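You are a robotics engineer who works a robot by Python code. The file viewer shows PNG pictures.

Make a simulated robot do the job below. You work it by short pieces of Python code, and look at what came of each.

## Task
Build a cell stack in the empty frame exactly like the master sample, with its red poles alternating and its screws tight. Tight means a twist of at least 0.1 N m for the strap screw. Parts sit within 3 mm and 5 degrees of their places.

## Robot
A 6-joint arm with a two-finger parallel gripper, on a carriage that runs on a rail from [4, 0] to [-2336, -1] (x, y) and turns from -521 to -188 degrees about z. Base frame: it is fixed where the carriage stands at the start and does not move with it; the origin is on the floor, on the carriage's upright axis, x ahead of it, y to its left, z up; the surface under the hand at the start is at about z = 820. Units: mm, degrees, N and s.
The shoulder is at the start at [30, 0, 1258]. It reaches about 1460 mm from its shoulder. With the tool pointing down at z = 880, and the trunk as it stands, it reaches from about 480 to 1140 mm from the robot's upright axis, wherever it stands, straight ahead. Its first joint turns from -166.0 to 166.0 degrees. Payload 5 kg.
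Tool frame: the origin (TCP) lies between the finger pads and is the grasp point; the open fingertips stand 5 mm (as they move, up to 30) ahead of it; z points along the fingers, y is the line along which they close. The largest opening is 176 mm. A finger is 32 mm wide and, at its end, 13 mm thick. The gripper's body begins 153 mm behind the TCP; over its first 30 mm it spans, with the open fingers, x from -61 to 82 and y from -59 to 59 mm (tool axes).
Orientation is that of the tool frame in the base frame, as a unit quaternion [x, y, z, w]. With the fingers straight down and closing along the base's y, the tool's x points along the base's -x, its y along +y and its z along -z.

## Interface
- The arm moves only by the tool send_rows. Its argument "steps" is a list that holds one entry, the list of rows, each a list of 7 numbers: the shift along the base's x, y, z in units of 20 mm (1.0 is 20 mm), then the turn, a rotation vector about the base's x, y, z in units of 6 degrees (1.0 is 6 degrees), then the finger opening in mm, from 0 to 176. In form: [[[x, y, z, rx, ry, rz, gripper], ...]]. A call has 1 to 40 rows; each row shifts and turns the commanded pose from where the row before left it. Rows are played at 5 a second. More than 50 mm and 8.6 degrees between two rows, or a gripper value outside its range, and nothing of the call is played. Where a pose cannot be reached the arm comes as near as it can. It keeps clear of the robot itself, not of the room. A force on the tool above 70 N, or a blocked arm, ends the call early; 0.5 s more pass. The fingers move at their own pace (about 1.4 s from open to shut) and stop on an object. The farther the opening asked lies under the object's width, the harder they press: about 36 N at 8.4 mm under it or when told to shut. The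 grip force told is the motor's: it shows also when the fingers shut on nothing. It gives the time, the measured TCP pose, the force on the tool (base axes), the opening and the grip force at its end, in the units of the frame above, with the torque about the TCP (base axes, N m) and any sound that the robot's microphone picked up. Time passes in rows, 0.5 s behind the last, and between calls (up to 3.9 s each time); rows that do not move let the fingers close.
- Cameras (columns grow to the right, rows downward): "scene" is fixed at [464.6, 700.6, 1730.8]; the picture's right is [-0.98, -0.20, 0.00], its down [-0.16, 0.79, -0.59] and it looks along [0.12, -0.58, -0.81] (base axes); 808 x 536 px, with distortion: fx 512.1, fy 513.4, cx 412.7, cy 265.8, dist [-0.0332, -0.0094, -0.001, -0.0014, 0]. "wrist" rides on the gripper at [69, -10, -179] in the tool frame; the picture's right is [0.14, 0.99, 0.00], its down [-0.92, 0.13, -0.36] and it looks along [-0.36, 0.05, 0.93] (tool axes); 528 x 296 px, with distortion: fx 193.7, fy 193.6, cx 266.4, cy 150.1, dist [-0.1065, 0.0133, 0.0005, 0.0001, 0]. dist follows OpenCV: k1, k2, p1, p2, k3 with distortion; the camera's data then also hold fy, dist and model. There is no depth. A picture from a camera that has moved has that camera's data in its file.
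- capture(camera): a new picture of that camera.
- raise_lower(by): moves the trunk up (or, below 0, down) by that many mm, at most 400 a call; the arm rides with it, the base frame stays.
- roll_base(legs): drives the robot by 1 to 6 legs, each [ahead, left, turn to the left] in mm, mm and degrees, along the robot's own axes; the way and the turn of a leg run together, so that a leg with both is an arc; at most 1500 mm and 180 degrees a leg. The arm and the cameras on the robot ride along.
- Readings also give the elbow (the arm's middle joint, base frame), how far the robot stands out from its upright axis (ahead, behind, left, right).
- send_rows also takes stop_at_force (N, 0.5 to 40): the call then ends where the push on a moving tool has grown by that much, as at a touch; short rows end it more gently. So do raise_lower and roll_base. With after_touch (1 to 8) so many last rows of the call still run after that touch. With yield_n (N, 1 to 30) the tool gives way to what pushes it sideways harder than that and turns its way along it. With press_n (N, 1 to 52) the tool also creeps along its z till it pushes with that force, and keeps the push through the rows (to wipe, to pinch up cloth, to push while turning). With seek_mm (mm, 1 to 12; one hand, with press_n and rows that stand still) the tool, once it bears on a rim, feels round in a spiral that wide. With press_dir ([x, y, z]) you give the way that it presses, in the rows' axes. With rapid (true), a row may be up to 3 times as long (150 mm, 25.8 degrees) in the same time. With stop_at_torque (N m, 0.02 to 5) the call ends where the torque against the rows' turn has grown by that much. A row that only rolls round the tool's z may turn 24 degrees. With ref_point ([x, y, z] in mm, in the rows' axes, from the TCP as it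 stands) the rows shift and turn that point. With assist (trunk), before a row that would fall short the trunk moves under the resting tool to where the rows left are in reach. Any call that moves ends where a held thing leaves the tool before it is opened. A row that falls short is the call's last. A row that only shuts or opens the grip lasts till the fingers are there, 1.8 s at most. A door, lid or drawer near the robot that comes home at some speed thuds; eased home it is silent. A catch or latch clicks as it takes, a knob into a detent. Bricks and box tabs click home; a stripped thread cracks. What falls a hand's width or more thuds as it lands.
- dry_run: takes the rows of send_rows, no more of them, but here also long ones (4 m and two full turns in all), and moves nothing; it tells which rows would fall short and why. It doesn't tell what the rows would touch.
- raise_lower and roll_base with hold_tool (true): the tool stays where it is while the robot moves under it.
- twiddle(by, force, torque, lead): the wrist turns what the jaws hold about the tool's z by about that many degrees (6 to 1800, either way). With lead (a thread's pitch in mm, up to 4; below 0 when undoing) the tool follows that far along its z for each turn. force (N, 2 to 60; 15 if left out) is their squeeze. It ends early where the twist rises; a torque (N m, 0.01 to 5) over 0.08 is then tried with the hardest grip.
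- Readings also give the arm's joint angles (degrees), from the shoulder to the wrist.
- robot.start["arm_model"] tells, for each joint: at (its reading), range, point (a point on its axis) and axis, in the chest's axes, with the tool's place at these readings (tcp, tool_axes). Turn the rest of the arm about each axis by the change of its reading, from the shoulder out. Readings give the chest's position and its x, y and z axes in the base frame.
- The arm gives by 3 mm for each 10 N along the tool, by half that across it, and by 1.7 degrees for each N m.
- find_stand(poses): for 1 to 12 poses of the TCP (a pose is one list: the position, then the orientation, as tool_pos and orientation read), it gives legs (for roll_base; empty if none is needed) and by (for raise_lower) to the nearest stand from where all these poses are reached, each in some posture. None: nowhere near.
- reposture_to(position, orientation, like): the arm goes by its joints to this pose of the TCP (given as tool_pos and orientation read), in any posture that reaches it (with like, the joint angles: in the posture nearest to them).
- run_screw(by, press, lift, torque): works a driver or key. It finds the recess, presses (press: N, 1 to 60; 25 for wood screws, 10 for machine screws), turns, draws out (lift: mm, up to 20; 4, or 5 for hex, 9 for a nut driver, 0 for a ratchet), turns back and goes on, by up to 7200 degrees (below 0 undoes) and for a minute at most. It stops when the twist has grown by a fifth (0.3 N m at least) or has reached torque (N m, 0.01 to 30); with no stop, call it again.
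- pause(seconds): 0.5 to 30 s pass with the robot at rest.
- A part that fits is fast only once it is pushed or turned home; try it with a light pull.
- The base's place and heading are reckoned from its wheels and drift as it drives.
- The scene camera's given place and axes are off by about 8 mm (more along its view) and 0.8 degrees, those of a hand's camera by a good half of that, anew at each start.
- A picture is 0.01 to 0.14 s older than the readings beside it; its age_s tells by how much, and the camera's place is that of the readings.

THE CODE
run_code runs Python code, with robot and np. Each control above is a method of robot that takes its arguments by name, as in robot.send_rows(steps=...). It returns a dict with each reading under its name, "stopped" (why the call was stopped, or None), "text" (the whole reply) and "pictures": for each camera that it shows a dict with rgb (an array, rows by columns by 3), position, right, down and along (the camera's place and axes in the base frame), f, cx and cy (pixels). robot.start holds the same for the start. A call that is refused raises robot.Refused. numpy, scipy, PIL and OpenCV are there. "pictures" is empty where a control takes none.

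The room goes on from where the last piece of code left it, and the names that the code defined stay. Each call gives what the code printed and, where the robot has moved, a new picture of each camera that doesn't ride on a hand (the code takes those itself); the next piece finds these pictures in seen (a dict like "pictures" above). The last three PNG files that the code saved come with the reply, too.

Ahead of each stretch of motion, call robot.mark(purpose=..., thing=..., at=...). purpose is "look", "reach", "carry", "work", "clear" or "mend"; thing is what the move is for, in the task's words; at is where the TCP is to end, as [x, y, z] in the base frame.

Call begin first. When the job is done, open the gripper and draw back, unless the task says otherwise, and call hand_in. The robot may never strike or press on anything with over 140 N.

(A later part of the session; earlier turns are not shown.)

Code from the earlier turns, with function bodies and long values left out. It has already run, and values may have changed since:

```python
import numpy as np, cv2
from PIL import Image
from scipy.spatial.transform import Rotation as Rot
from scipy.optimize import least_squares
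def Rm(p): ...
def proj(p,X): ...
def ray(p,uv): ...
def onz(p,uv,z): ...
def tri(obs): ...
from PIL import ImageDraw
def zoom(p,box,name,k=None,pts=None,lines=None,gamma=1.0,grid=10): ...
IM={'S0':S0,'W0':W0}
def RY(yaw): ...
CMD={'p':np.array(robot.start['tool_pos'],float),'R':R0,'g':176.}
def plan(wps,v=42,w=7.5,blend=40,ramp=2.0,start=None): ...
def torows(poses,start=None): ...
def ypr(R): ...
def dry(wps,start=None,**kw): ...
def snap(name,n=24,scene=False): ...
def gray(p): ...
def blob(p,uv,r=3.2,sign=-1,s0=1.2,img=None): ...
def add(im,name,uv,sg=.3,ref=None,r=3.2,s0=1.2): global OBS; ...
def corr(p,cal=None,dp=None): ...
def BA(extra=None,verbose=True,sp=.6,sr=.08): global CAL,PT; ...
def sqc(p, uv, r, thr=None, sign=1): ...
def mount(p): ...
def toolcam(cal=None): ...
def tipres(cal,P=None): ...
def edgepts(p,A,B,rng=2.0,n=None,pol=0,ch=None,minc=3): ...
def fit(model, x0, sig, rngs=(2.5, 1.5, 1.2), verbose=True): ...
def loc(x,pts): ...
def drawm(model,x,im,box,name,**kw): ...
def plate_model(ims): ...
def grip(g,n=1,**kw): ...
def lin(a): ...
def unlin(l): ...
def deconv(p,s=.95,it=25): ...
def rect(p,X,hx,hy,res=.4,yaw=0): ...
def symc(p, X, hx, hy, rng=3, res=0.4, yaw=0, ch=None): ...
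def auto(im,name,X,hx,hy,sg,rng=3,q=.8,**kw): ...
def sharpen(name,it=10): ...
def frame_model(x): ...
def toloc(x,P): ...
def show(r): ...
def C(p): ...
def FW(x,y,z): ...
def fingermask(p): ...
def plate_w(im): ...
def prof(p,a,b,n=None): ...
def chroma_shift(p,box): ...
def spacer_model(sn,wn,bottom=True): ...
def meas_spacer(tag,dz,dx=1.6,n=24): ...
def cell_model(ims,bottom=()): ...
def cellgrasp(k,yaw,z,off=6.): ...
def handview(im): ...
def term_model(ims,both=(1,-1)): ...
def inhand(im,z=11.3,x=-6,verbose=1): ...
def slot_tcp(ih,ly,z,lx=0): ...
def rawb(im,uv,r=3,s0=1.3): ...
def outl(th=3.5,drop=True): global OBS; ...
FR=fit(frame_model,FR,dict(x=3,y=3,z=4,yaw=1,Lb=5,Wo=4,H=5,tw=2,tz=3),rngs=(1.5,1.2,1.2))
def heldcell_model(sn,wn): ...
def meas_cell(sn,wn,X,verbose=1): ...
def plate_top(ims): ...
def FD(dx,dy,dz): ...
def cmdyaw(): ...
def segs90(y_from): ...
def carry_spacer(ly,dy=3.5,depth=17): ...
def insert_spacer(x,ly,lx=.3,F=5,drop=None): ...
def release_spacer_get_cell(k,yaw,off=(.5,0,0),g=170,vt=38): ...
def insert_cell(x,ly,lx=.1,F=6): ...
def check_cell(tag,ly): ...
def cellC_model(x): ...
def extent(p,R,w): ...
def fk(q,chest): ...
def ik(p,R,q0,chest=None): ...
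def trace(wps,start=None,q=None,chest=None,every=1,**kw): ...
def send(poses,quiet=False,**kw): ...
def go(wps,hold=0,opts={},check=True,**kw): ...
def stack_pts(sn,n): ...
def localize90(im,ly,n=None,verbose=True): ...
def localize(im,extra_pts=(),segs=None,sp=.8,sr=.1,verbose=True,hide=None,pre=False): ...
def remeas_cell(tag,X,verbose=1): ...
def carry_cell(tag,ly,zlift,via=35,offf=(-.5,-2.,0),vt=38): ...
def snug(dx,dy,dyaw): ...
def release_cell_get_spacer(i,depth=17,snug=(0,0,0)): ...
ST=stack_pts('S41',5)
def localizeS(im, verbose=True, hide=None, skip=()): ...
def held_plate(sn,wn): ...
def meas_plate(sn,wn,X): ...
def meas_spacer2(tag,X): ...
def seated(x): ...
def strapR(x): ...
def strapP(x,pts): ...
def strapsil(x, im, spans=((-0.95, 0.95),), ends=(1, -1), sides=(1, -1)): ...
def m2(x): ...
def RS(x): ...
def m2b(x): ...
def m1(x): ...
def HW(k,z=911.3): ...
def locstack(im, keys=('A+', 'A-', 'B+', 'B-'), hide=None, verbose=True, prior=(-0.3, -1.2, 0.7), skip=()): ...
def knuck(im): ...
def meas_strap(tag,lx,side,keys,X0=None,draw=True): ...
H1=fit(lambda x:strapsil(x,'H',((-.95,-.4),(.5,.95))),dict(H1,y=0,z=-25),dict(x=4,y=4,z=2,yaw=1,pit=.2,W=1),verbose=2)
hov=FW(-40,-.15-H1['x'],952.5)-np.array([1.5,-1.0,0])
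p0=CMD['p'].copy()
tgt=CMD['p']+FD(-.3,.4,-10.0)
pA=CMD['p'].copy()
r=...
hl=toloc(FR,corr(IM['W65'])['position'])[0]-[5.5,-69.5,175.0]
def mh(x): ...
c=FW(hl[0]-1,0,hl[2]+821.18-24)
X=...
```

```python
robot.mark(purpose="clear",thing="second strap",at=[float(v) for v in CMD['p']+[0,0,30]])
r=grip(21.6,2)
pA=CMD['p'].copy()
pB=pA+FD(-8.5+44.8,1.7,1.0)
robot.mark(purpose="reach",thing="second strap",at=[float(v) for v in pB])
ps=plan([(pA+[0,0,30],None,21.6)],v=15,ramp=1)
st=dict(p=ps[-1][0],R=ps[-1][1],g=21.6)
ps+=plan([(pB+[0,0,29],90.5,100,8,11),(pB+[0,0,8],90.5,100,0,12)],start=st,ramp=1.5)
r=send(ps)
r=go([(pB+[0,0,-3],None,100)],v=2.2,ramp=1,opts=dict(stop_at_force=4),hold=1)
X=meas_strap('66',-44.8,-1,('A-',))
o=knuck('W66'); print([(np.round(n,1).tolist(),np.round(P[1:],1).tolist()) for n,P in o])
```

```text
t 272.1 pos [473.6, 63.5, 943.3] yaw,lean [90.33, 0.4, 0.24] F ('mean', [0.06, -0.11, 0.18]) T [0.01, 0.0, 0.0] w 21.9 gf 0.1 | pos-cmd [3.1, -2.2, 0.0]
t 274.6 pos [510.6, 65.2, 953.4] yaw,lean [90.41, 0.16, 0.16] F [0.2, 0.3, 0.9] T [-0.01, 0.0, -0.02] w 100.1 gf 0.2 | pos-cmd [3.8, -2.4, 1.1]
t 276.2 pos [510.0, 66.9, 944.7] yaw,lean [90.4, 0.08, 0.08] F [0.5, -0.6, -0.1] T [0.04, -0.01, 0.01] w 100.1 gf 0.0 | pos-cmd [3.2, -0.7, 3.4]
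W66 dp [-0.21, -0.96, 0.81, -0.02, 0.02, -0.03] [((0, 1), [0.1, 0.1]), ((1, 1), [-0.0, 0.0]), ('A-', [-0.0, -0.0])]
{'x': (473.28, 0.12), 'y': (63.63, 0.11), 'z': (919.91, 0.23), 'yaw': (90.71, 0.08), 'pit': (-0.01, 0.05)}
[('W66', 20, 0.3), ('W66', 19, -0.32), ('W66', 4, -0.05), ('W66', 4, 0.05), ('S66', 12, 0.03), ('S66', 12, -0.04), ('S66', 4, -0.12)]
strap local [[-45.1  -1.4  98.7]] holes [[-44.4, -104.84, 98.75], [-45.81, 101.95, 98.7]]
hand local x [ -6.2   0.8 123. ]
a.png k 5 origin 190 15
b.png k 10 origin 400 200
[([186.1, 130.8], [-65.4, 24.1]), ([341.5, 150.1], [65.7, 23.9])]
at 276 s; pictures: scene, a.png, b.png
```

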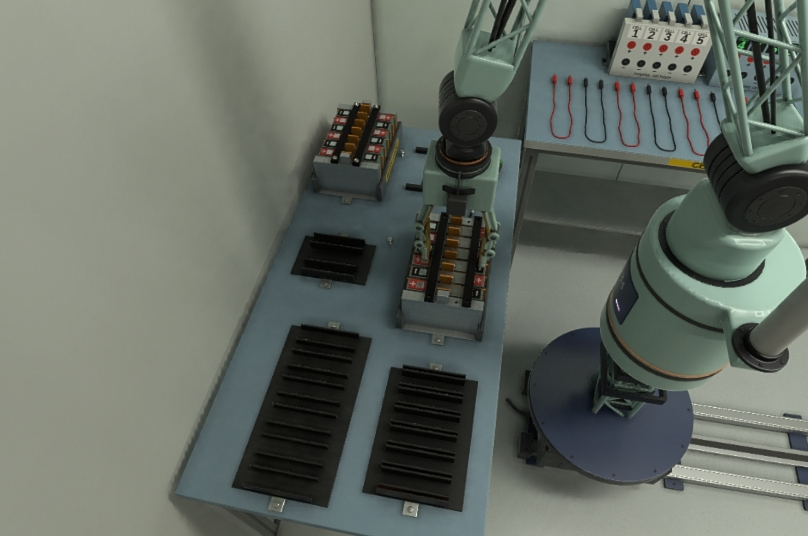

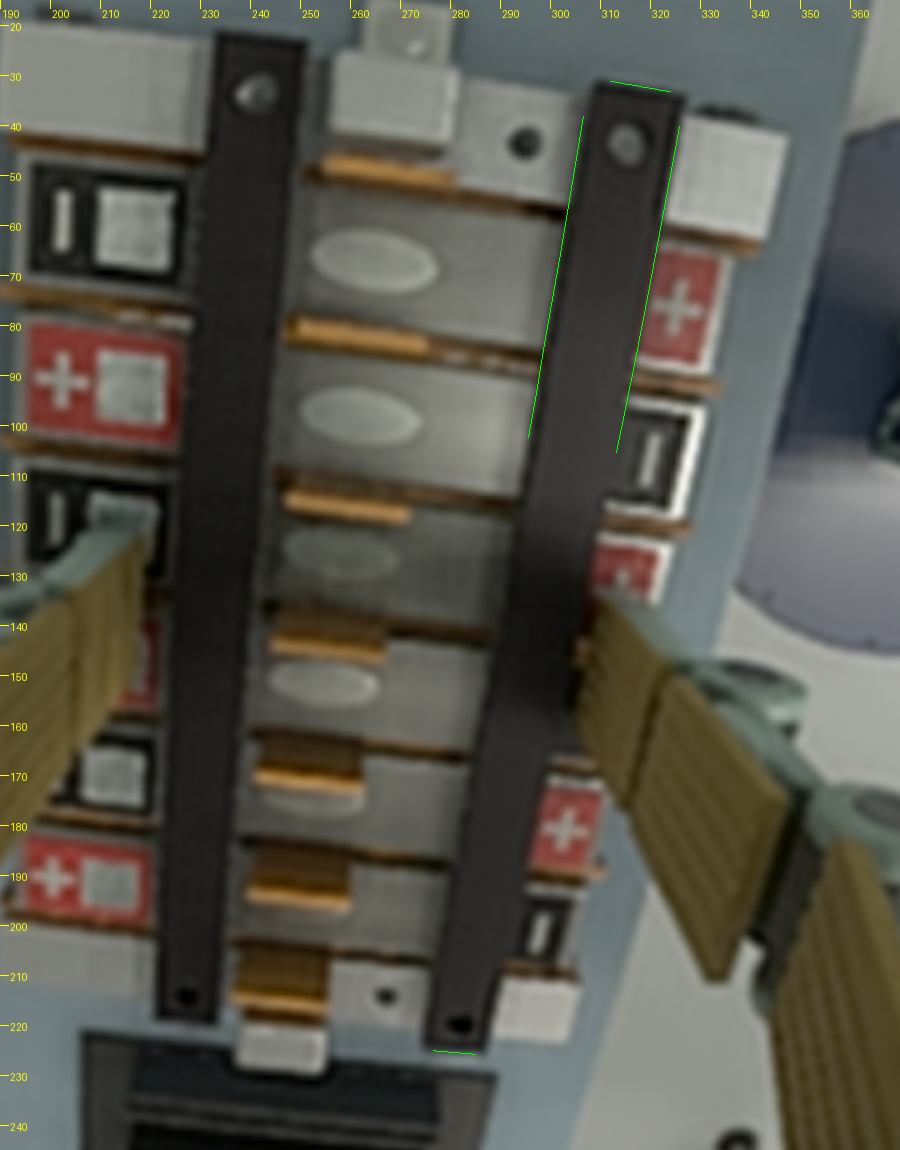

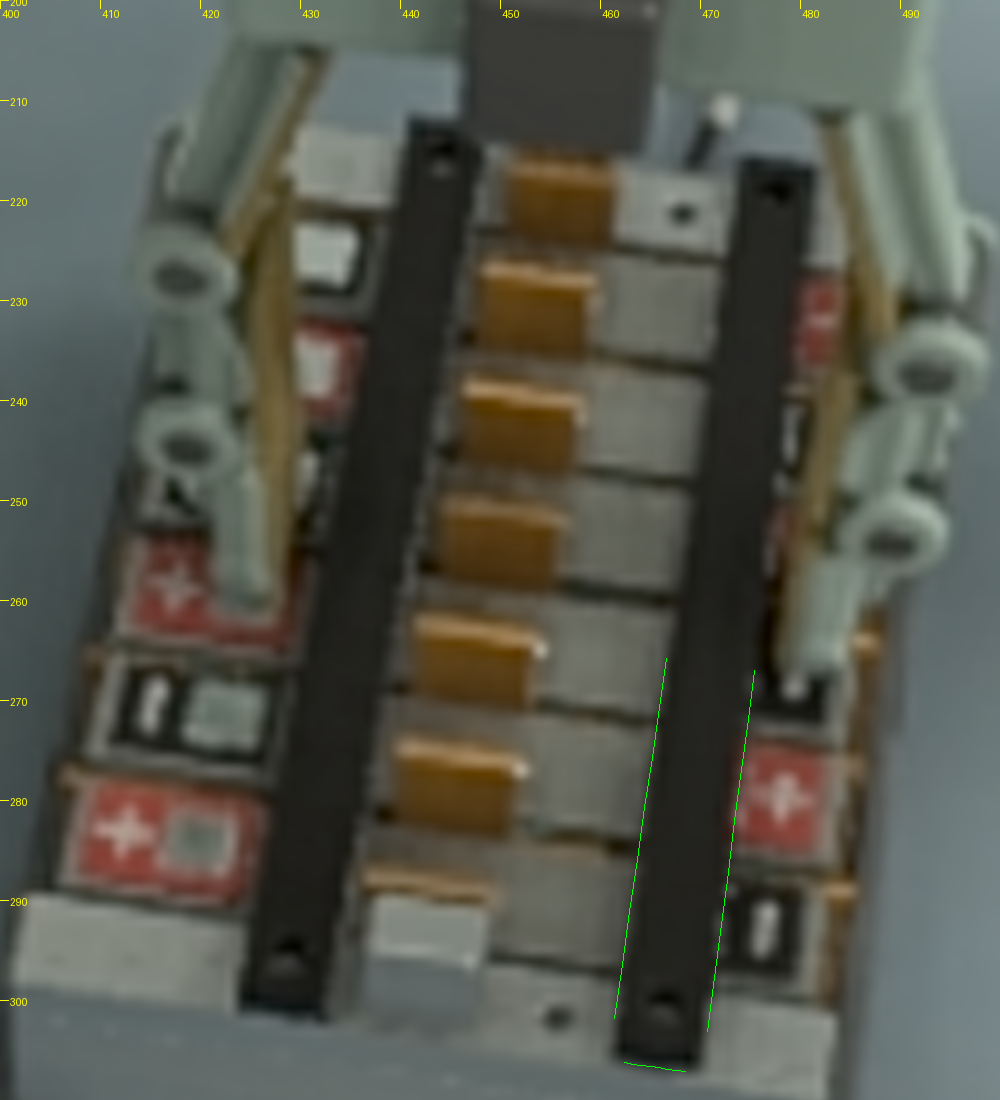

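```python
def h2w(im,Xh):
    # point in the hand frame (x,y,z as for yaw 0; z negative below the TCP) to the world, by the located camera
    ch=corr(handview(im)); cw=corr(IM[im])
    return cw['position']+((np.atleast_2d(np.array(Xh,float))-ch['position'])@Rm(ch).T)@Rm(cw)
for im in ['W56','W57','W58','W59','W60','W63','W64','W65','W66']: print(im,np.round(toloc(FR,h2w(im,[0,0,-28]))[0],1),np.round(toloc(FR,IM[im]['tcp'])[0],1))
padx=toloc(FR,h2w('W66',[0,50,-28]))[0][0]; print('pad',padx)
d=(-25.95-9-3.0)-padx; gap=(-45.1-9)-padx; print(d,gap)
robot.mark(purpose="work",thing="second strap",at=[float(v) for v in FW(15,2,944)])
pA=CMD['p'].copy()
r=go([(pA+FD(gap+1,0,0.5),None,100,0,3),(pA+FD(d,1.2,0.5),None,100,0,4)],ramp=1,opts=dict(stop_at_force=8),hold=2)
X=meas_strap('67',-29,-1,('A-',) if 0 else ())
print(np.round(toloc(FR,h2w('W67',[0,50,-28]))[0],1))
```

```text
W56 [ 40.  -14.3  99.6] [ 38.8 -13.2 128.4]
W57 [ 38.7 -13.9  93.8] [ 37.9 -13.3 122.8]
W58 [17.1 -2.  94.5] [ 17.6  -1.3 122.5]
W59 [ 1.5 -2.2 97.2] [  1.6  -1.2 124.8]
W60 [-1.  -1.7 97.1] [ -1.6  -1.6 125.1]
W63 [-38.2  -3.7 104.4] [-38.   -2.6 133. ]
W64 [-38.8  -3.   99.2] [-38.3  -2.1 128. ]
W65 [-44.9  -2.9  93.8] [-44.8  -1.7 122.1]
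W66 [-7.7  0.2 94.8] [ -8.4   1.6 123.5]
pad -57.64945683746999
19.699456837469988 3.5494568374699895
t 278.2 pos [527.9, 69.3, 943.3] yaw,lean [90.4, 0.08, 0.08] F ('mean', [-0.15, 0.33, 0.18]) T [0.01, 0.0, 0.0] w 100.1 gf 0.1 | pos-cmd [1.4, 0.4, 1.5]
W67 dp [-0.45, -0.9, 1.4, -0.03, 0.01, -0.05] [((0, 1), [0.0, 0.2]), ((1, 0), [0.0, -0.1]), ((1, 1), [-0.0, -0.1])]
{'x': (487.42, 0.11), 'y': (64.49, 0.11), 'z': (919.25, 0.24), 'yaw': (90.61, 0.08), 'pit': (0.0, 0.05)}
[('W67', 22, 0.09), ('W67', 20, -0.15), ('W67', 4, -0.02), ('W67', 4, -0.01), ('S67', 12, 0.02), ('S67', 11, 0.09), ('S67', 4, 0.02)]
strap local [[-31.   -0.7  98.1]] holes [[-30.44, -104.06, 98.06], [-31.49, 102.74, 98.08]]
hand local x [ 10.8   3.1 122.4]
a.png k 5 origin 190 15
b.png k 10 origin 400 200
[-40.3   2.3  94.3]
at 278 s; pictures: scene, a.png, b.png
```

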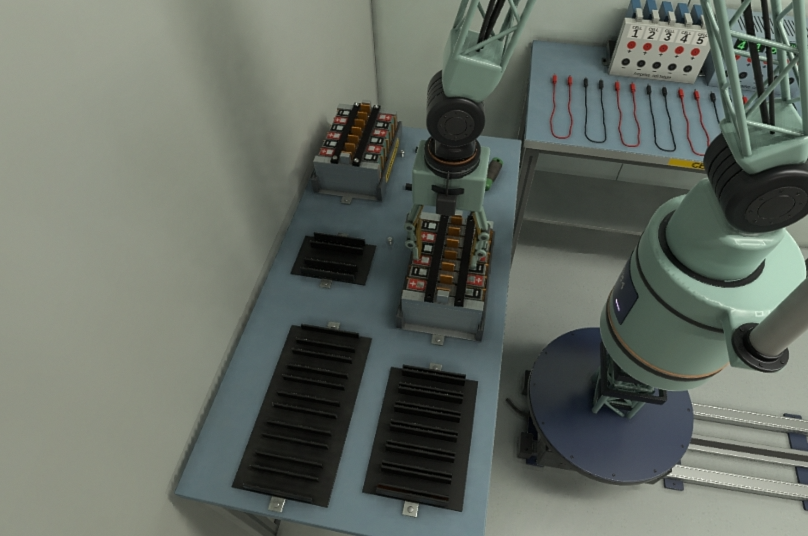

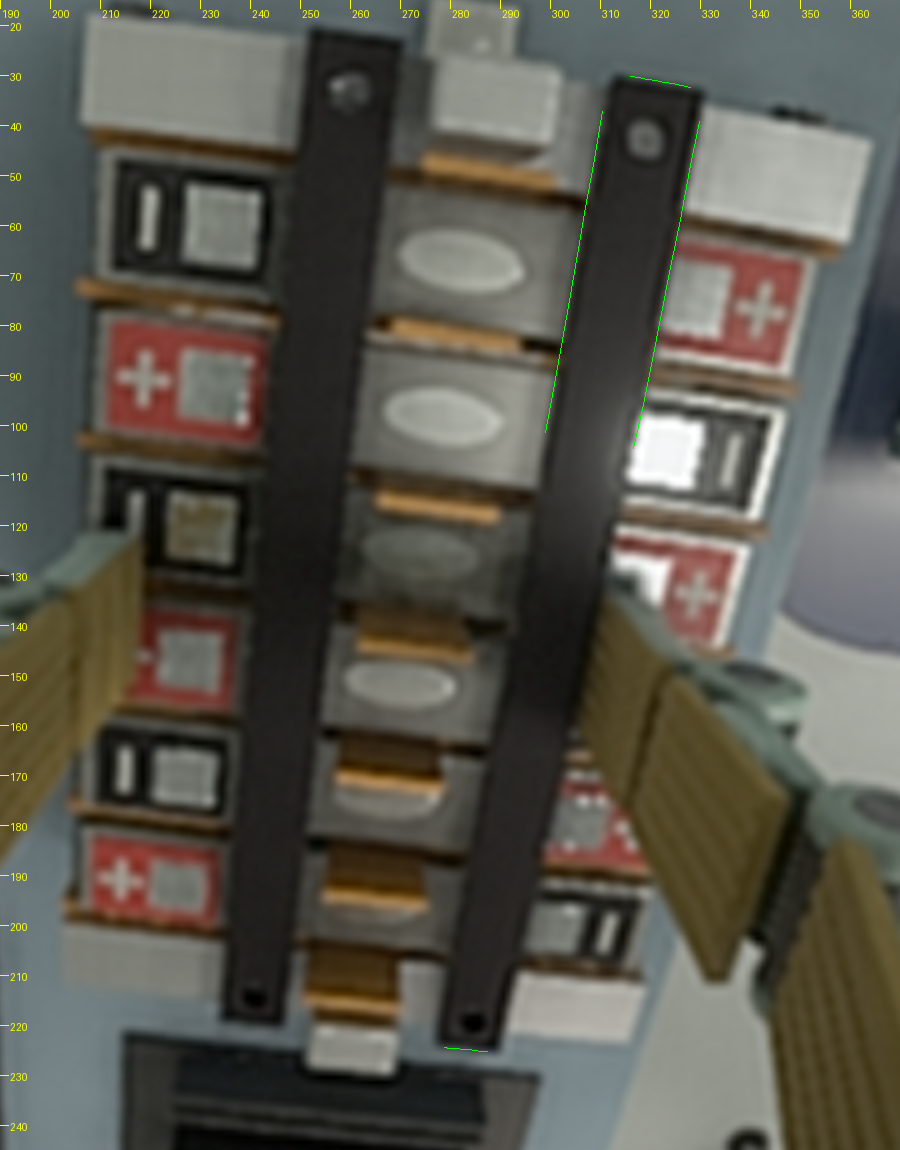

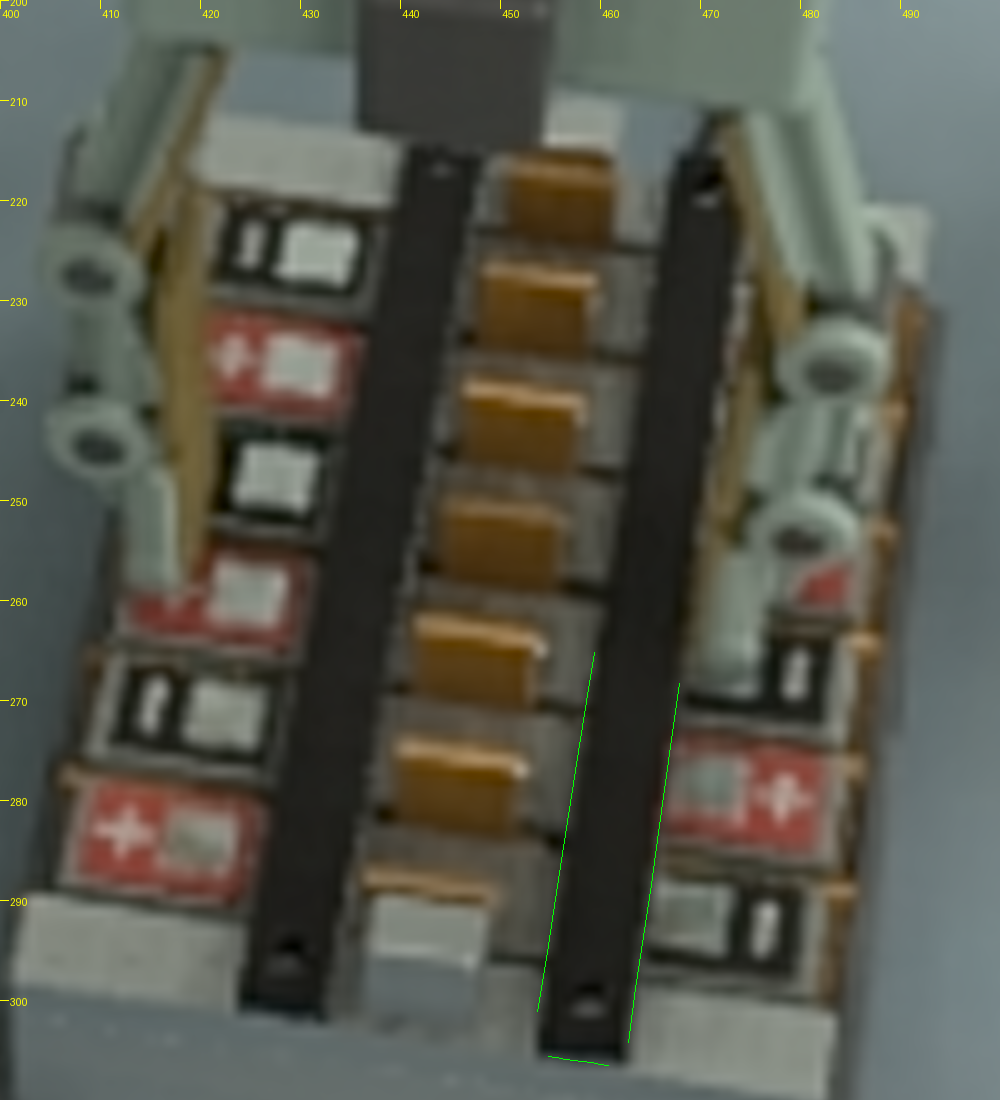

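```python
r=go([(CMD['p']+FD(5.0,.55,0),None,100,0,2)],ramp=1,hold=2)
X=meas_strap('68',-26,-1,())
def mh(x): return strapsil(x,'W68',((-.95,-.4),(.6,.95)))+strapsil(x,'S68',((.2,.95),),ends=(1,))
c=FW(26,-.4,919); X2=fit(mh,dict(X,x=c[0],y=c[1],z=c[2],T=7.5),dict(x=4,y=4,z=2,yaw=1,pit=.05),verbose=2)
print('first strap',toloc(FR,[X2['x'],X2['y'],X2['z']]),'holes',np.round(toloc(FR,strapP(X2,[(-103.5,0,0),(103.5,0,0)])),2).tolist())
zoom(IM['W68'],(245,15,345,60),'c.png',k=14,gamma=.5,pts=proj(corr(IM['W68']),[HW('A+'),HW('A-')]))
```

```text
t 279.5 pos [534.0, 68.8, 944.0] yaw,lean [90.41, 0.16, 0.16] F ('mean', [-0.08, -0.19, 0.6]) T [0.01, -0.01, 0.0] w 100.1 gf 0.0 | pos-cmd [2.5, -0.7, 2.2]
W68 dp [-0.53, -0.71, 1.15, -0.02, 0.04, -0.12] [((0, 0), [-0.0, -0.2]), ((0, 1), [-0.2, 0.1]), ((1, 0), [0.0, 0.2]), ((3, 1), [0.1, -0.1]), ((4, 1), [0.1, 0.0])]
{'x': (494.17, 0.11), 'y': (64.49, 0.11), 'z': (918.16, 0.22), 'yaw': (90.7, 0.08), 'pit': (0.01, 0.05)}
[('W68', 22, 0.23), ('W68', 20, -0.34), ('W68', 4, 0.02), ('W68', 4, -0.07), ('S68', 12, -0.02), ('S68', 7, 0.06), ('S68', 4, 0.17)]
strap local [[-24.2  -0.7  97. ]] holes [[-23.54, -104.09, 96.96], [-24.89, 102.7, 96.99]]
hand local x [ 18.1   3.4 121.4]
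a.png k 5 origin 190 15
b.png k 10 origin 400 200
{'x': (544.6, 0.07), 'y': (64.62, 0.13), 'z': (918.17, 0.26), 'yaw': (90.53, 0.05), 'pit': (0.02, 0.05)}
[('W68', 21, 0.21), ('W68', 8, 0.16), ('W68', 15, -0.13), ('W68', 7, 0.07), ('W68', 4, 0.16), ('W68', 4, -0.19), ('S68', 12, -0.39), ('S68', 12, 0.14), ('S68', 4, 0.56)]
first strap [[26.2 -0.9 97. ]] holes [[26.6, -104.35, 96.96], [25.83, 102.64, 97.03]]
c.png k 14 origin 245 15
at 280 s; pictures: scene, a.png, b.png, c.png
```

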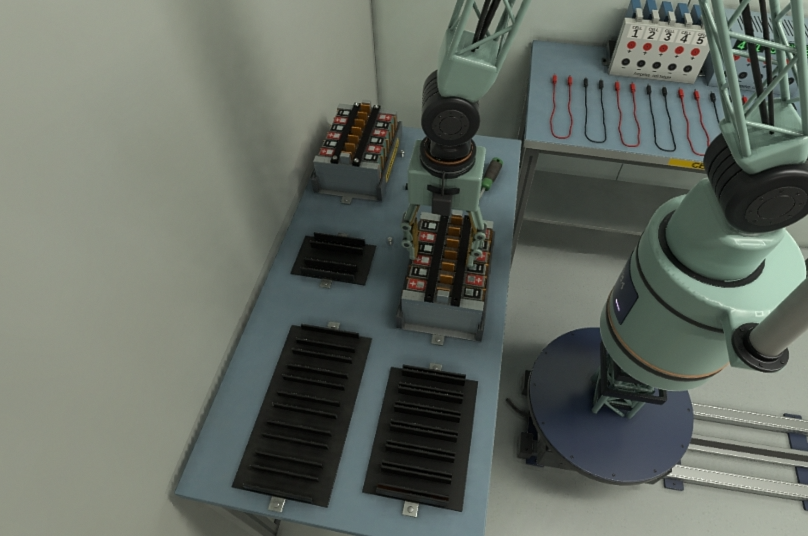

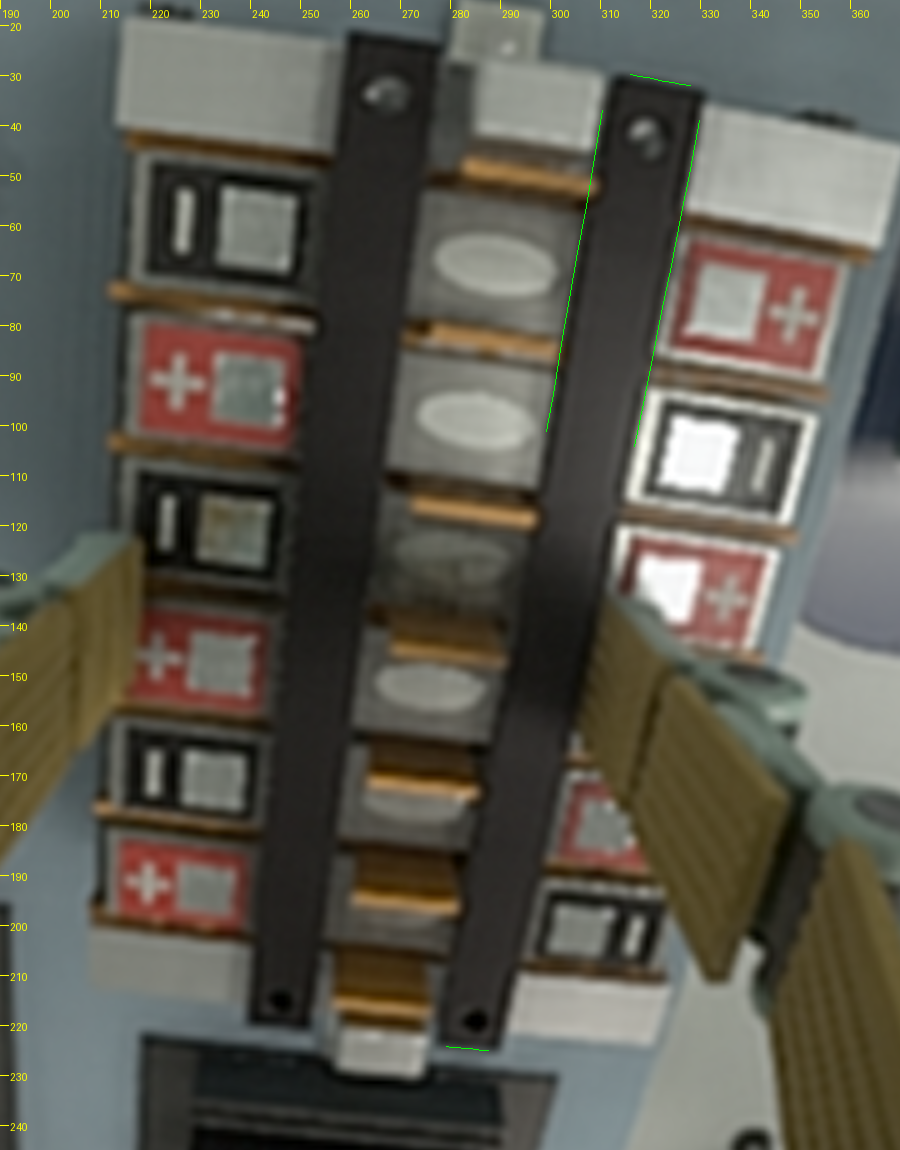

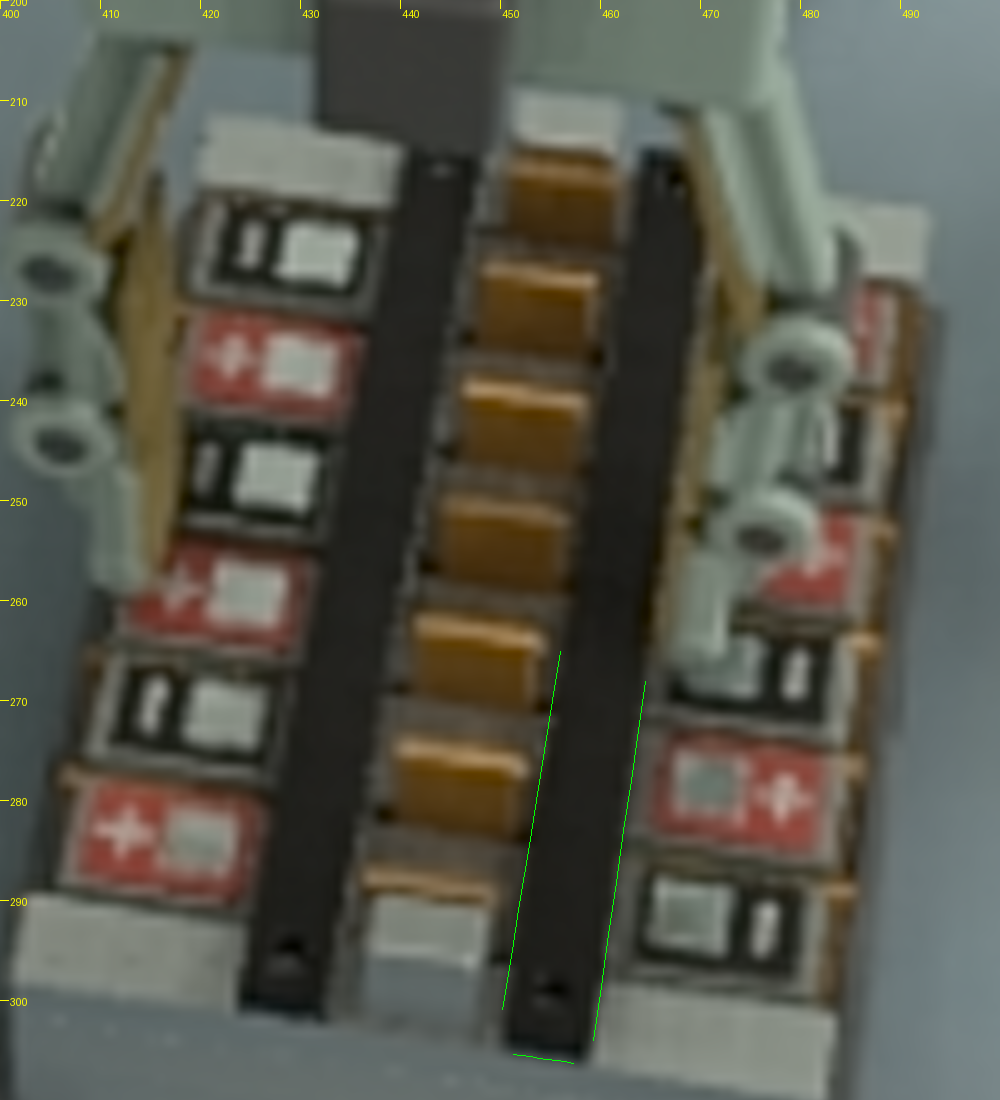

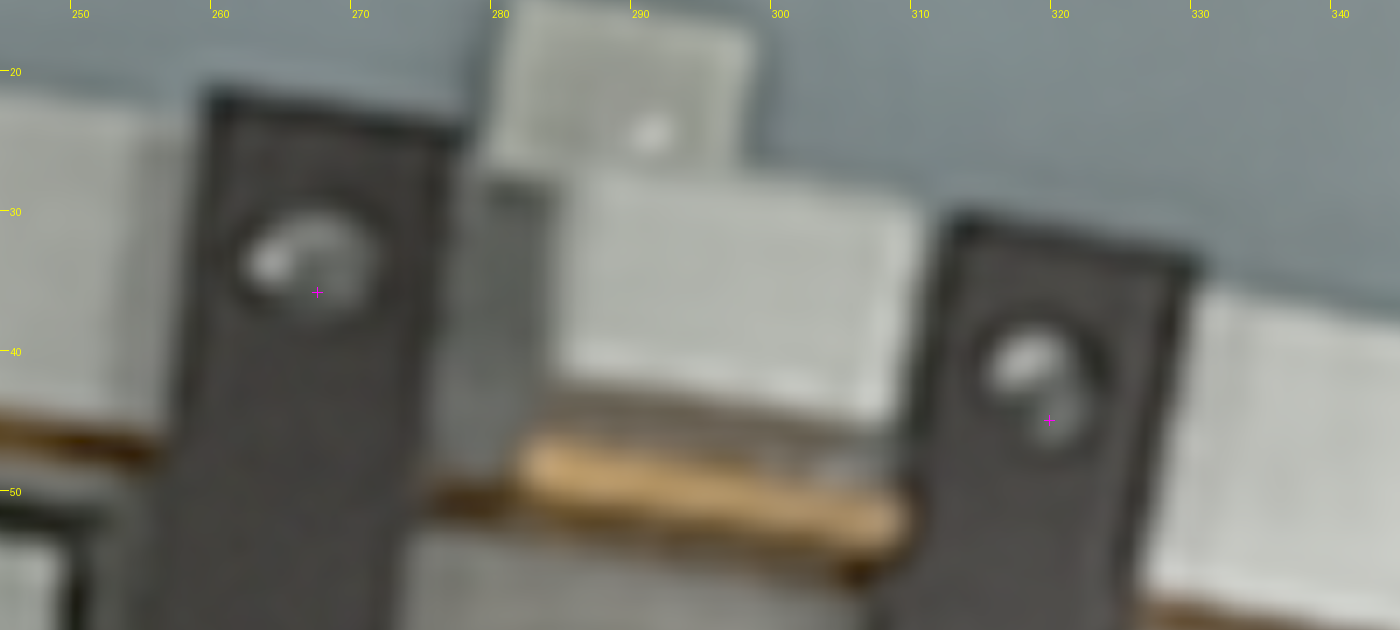

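```python
def tile(items,name,half=14,k=14,gamma=.8,cols=4,over=None):
    ims=[]
    for im,X in items:
        p=IM[im]; uv=proj(corr(p),X)[0]; x0,y0=uv-half
        M=np.array([[1/k,0,x0],[0,1/k,y0]],float)
        a=cv2.warpAffine(p['rgbf'].astype(np.float32),M,(2*half*k,2*half*k),flags=cv2.INTER_CUBIC|cv2.WARP_INVERSE_MAP)
        a=Image.fromarray((255*(np.clip(a,0,255)/255)**gamma).astype(np.uint8)); d=ImageDraw.Draw(a); d.text((3,3),im,fill=(255,255,0))
        if over:
            for L in over(X): d.line([tuple((q-[x0,y0])*k) for q in proj(corr(p),L)],fill=(255,0,0))
        ims.append(np.array(a))
    while len(ims)%cols: ims.append(np.zeros_like(ims[0]))
    Image.fromarray(np.vstack([np.hstack(ims[i:i+cols]) for i in range(0,len(ims),cols)])).save(name)
def circ(X,r,z): t=np.linspace(0,2*np.pi,25); return np.c_[X[0]+r*np.cos(t),X[1]+r*np.sin(t),np.full(25,z)]
ov=lambda X:[circ(X,5.5,832.6),circ(X,5.5,828.6),circ(X,2.7,816.3)]
its=[('W54',PT['scrB']),('W54',PT['scrC']),('W54',PT['scrD']),('W55',PT['scrC']),('W55',PT['scrD']),('W61',PT['scrA']),('W62',PT['scrA']),('W62',PT['scrC']),('W56',PT['scrD']),('W55',PT['scrB']),('W61',PT['scrD']),('W62',PT['scrD'])]
tile([(a,b-[0,0,6]) for a,b in its],'a.png',half=13,k=14)
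tile([(a,b-[0,0,6]) for a,b in its],'b.png',half=13,k=14,over=ov)
tile([('W61',PT['ms1']),('W62',PT['ms1']),('W3',PT['ms2']),('W3',PT['ms4']),('W54',PT['ms1']),('W55',PT['ms1']),('W2',PT['ms2']),('W61',PT['ms2'])],'c.png',half=16,k=12)
```

```text
at 280 s; pictures: a.png, b.png, c.png
```

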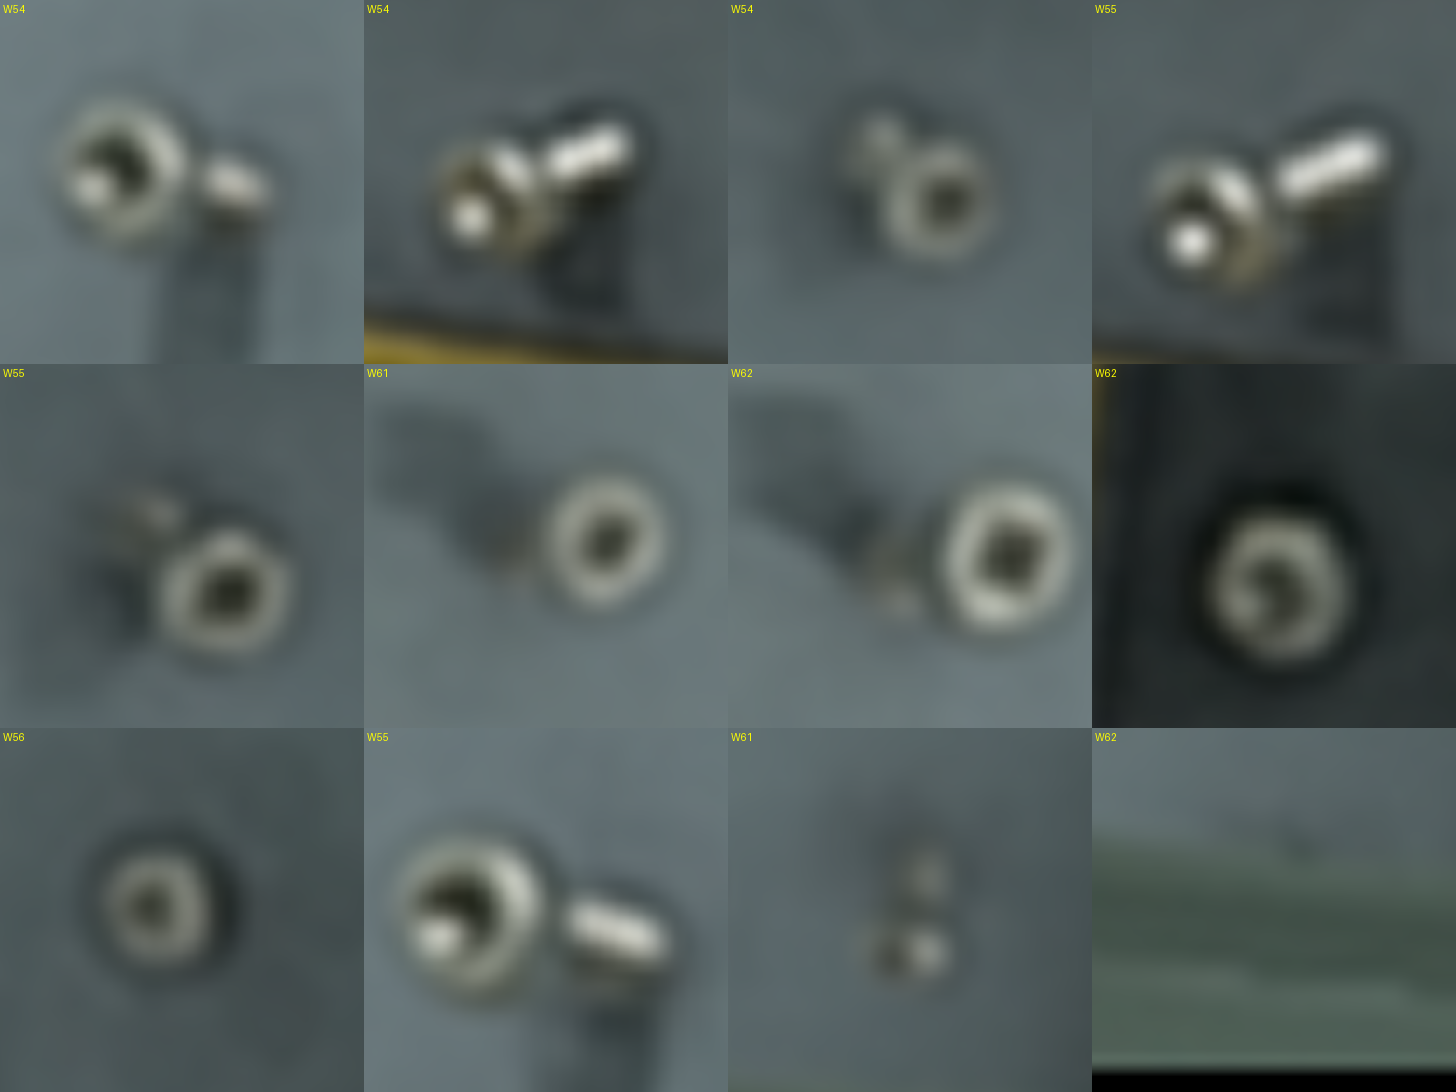

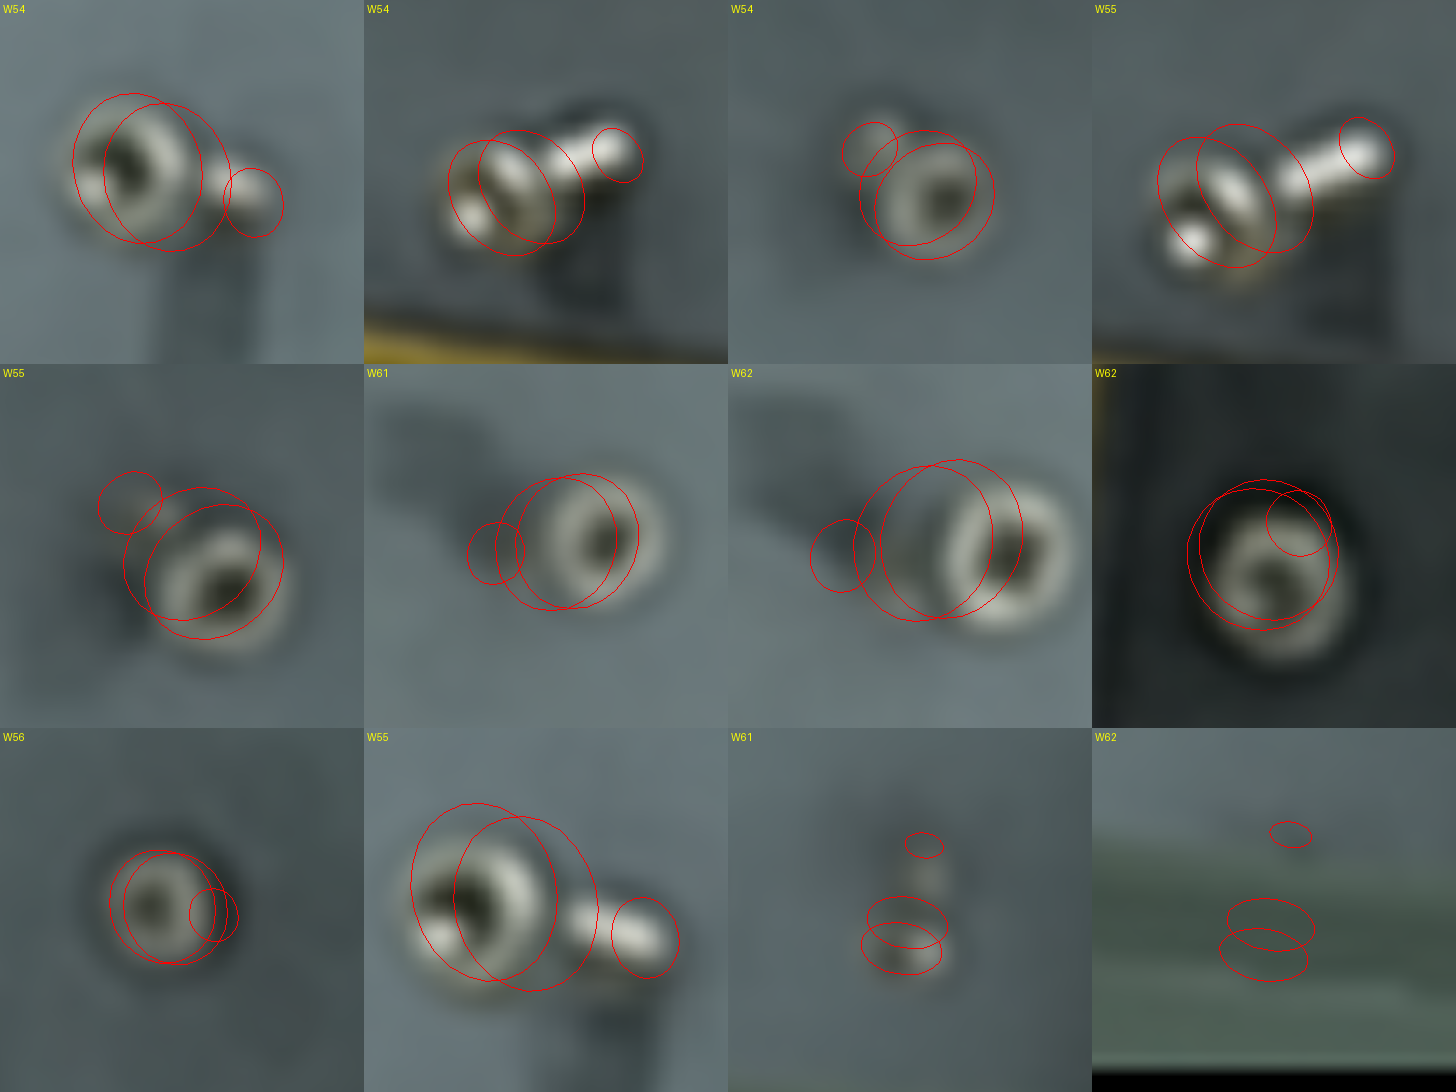

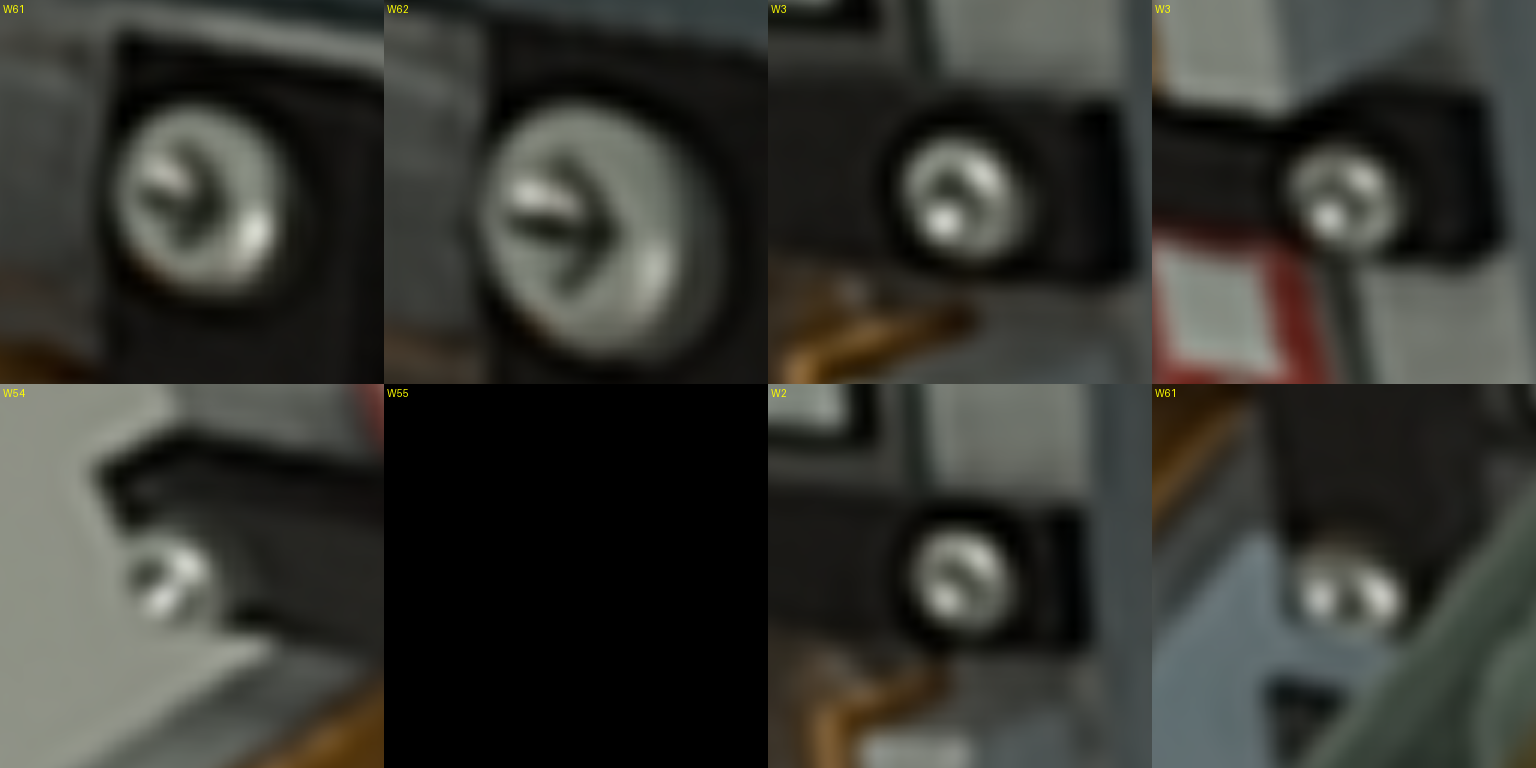

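```python
def locgen(im,poles=(),holes=(),prior=(-.5,-1.2,.7),verbose=True,extra=()):
    p=IM[im]; p['dp']=np.r_[prior,0,0,0.]; ex=list(extra)
    for k in poles:
        X=PT[k] if isinstance(k,str) else k
        uv=proj(corr(p),X)[0]
        if not(14<uv[0]<513 and 12<uv[1]<270): continue
        Y,c=symc(p,X,10.5,11,4.5,ch='min')
        if c>.8: ex.append((k if isinstance(k,str) else '*',X,proj(corr(p),Y)[0],.25))
    for k in holes:
        uv=proj(corr(p),PT[k])[0]; n=rawb(im,uv,3.2,1.4)
        if np.hypot(*(n-uv))<3: ex.append((k,PT[k],n,.15))
    pri=np.array([1.2]*3+[.2]*3); d0=p['dp'].copy()
    f=lambda d:np.concatenate([(proj(corr(p,None,d),X)[0]-uv)/s for k,X,uv,s in ex]+[(d-d0)/pri])
    s=least_squares(f,d0,loss='soft_l1'); p['dp']=s.x
    if verbose: print(im,'dp',np.round(s.x,2).tolist(),[(k,np.round(proj(corr(p),X)[0]-uv,1).tolist()) for k,X,uv,_ in ex])
locgen('W61',['p1','p2','p3','p4','p5'],['h1','h2'])
locgen('W62',['p1','p2','p3','p4'],['h1','h2'])
locgen('W54',['p1','p2','p3','p4','p5',ST[0][1],ST[1][1],ST[2][1]])
locgen('W55',['p2','p3','p4','p5',ST[1][1]])
def headc(im,X,r=5.6):
    Y,c=symc(IM[im],X,r+1.5,r+1.5,4,res=.3); return proj(corr(IM[im]),Y)[0],c
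OBS={}
for k,ims in dict(scrA=['W61','W62','W1','S0'],scrB=['W54','W55','W1','S0'],scrC=['W61','W62','W54','W55','S0','W2'],scrD=['W54','W55','W56','W57','W3','W2','W1','S0']).items():
    X=PT[k]+[0,0,1.5]; obs=[]
    for im in ims:
        uv,c=headc(im,X); obs.append((im,uv,c))
    OBS[k]=obs
    Y,res=tri([(corr(IM[i]),u) for i,u,c in obs if c>.6]); print(k,np.round(Y,1),[(i,round(float(c),2)) for i,u,c in obs],[r.tolist() for r in res])
```

```text
W61 dp [-1.42, -1.19, 0.39, 0.0, -0.01, 0.06] [('p1', [-0.0, -0.2]), ('p2', [-0.3, 0.2]), ('p3', [-0.0, -0.1]), ('p4', [0.2, -0.0]), ('p5', [0.1, -0.0]), ('h1', [-0.0, 0.0]), ('h2', [0.0, 0.0])]
W62 dp [-2.29, -1.6, 0.52, 0.09, -0.01, 0.21] [('p1', [-0.0, -0.1]), ('p2', [-0.2, 0.3]), ('p3', [0.1, -0.1]), ('p4', [0.2, -0.1]), ('h1', [0.0, 0.0]), ('h2', [-0.0, 0.0])]
W54 dp [-0.33, -0.92, 1.34, -0.02, 0.07, -0.03] [('p1', [-0.0, -0.1]), ('p2', [0.2, 0.2]), ('p3', [-0.0, 0.0]), ('p4', [-0.0, 0.0]), ('p5', [-0.1, -0.0]), ('*', [0.2, -0.0]), ('*', [-0.2, 0.0])]
W55 dp [-0.35, -0.62, 0.65, -0.04, 0.0, -0.08] [('p2', [0.0, 0.0]), ('p3', [0.0, 0.0]), ('p4', [-0.1, 0.0]), ('p5', [0.1, -0.0])]
scrA [ 554.7 -417.6  829.5] [('W61', 0.9), ('W62', 0.9), ('W1', 0.38), ('S0', 0.8)] [[-0.06, 0.04], [-0.51, 0.1], [0.17, -0.12]]
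scrB [ 585.2 -282.   830.1] [('W54', 0.65), ('W55', 0.6), ('W1', 0.63), ('S0', 0.71)] [[0.99, -0.51], [1.57, -1.41], [-0.92, 0.71], [-0.15, -0.22]]
scrC [ 696.4 -320.5  832.1] [('W61', 0.53), ('W62', 0.73), ('W54', 0.81), ('W55', 0.85), ('S0', 0.88), ('W2', 0.97)] [[0.31, -0.0], [0.51, -0.08], [0.62, -0.89], [-0.46, -0.68], [0.16, -0.06]]
scrD [665.  -22.3 833.8] [('W54', 0.43), ('W55', 0.81), ('W56', 0.59), ('W57', 0.71), ('W3', 0.76), ('W2', 0.86), ('W1', 0.74), ('S0', 0.67)] [[0.15, -0.74], [-0.65, -0.08], [-0.09, -0.3], [-0.24, -0.03], [0.08, 0.09], [-0.08, 0.19]]
at 280 s; pictures: none, as the robot has not moved
```

```python
def mk(r,zt,h,rs,zb): return lambda X:[circ(X,r-1,zt),circ(X,r,zt-1.2),circ(X,r,zt-h)]+([circ(X,rs,zb)] if rs else [])
ms=PT['ms1']
tile([('W61',ms),('W62',ms)],'a.png',half=18,k=18,cols=2,gamma=.5,over=mk(5.75,922.5,4.4,0,0))
SC=dict(A=np.array([556.3,-417.3,833]),B=np.array([585.5,-281.6,833]),C=np.array([696.4,-320.6,833]),D=np.array([665,-22.3,833]))
its=[('W54','B'),('W55','B'),('W54','C'),('W55','C'),('W61','A'),('W62','A'),('W61','C'),('W62','C'),('W54','D'),('W55','D'),('W57','D'),('W3','D')]
tile([(a,SC[b]-[0,0,6]) for a,b in its],'b.png',half=13,k=14,over=mk(5.75,833.5,4.4,2.9,816.3),gamma=.7)
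tile([('S61',SC[b]-[0,0,6]) for b in 'ABCD']+[('S0',SC[b]-[0,0,6]) for b in 'ABCD'],'c.png',half=8,k=22,over=mk(5.75,833.5,4.4,2.9,816.3),gamma=.8)
```

```text
at 280 s; pictures: a.png, b.png, c.png
```

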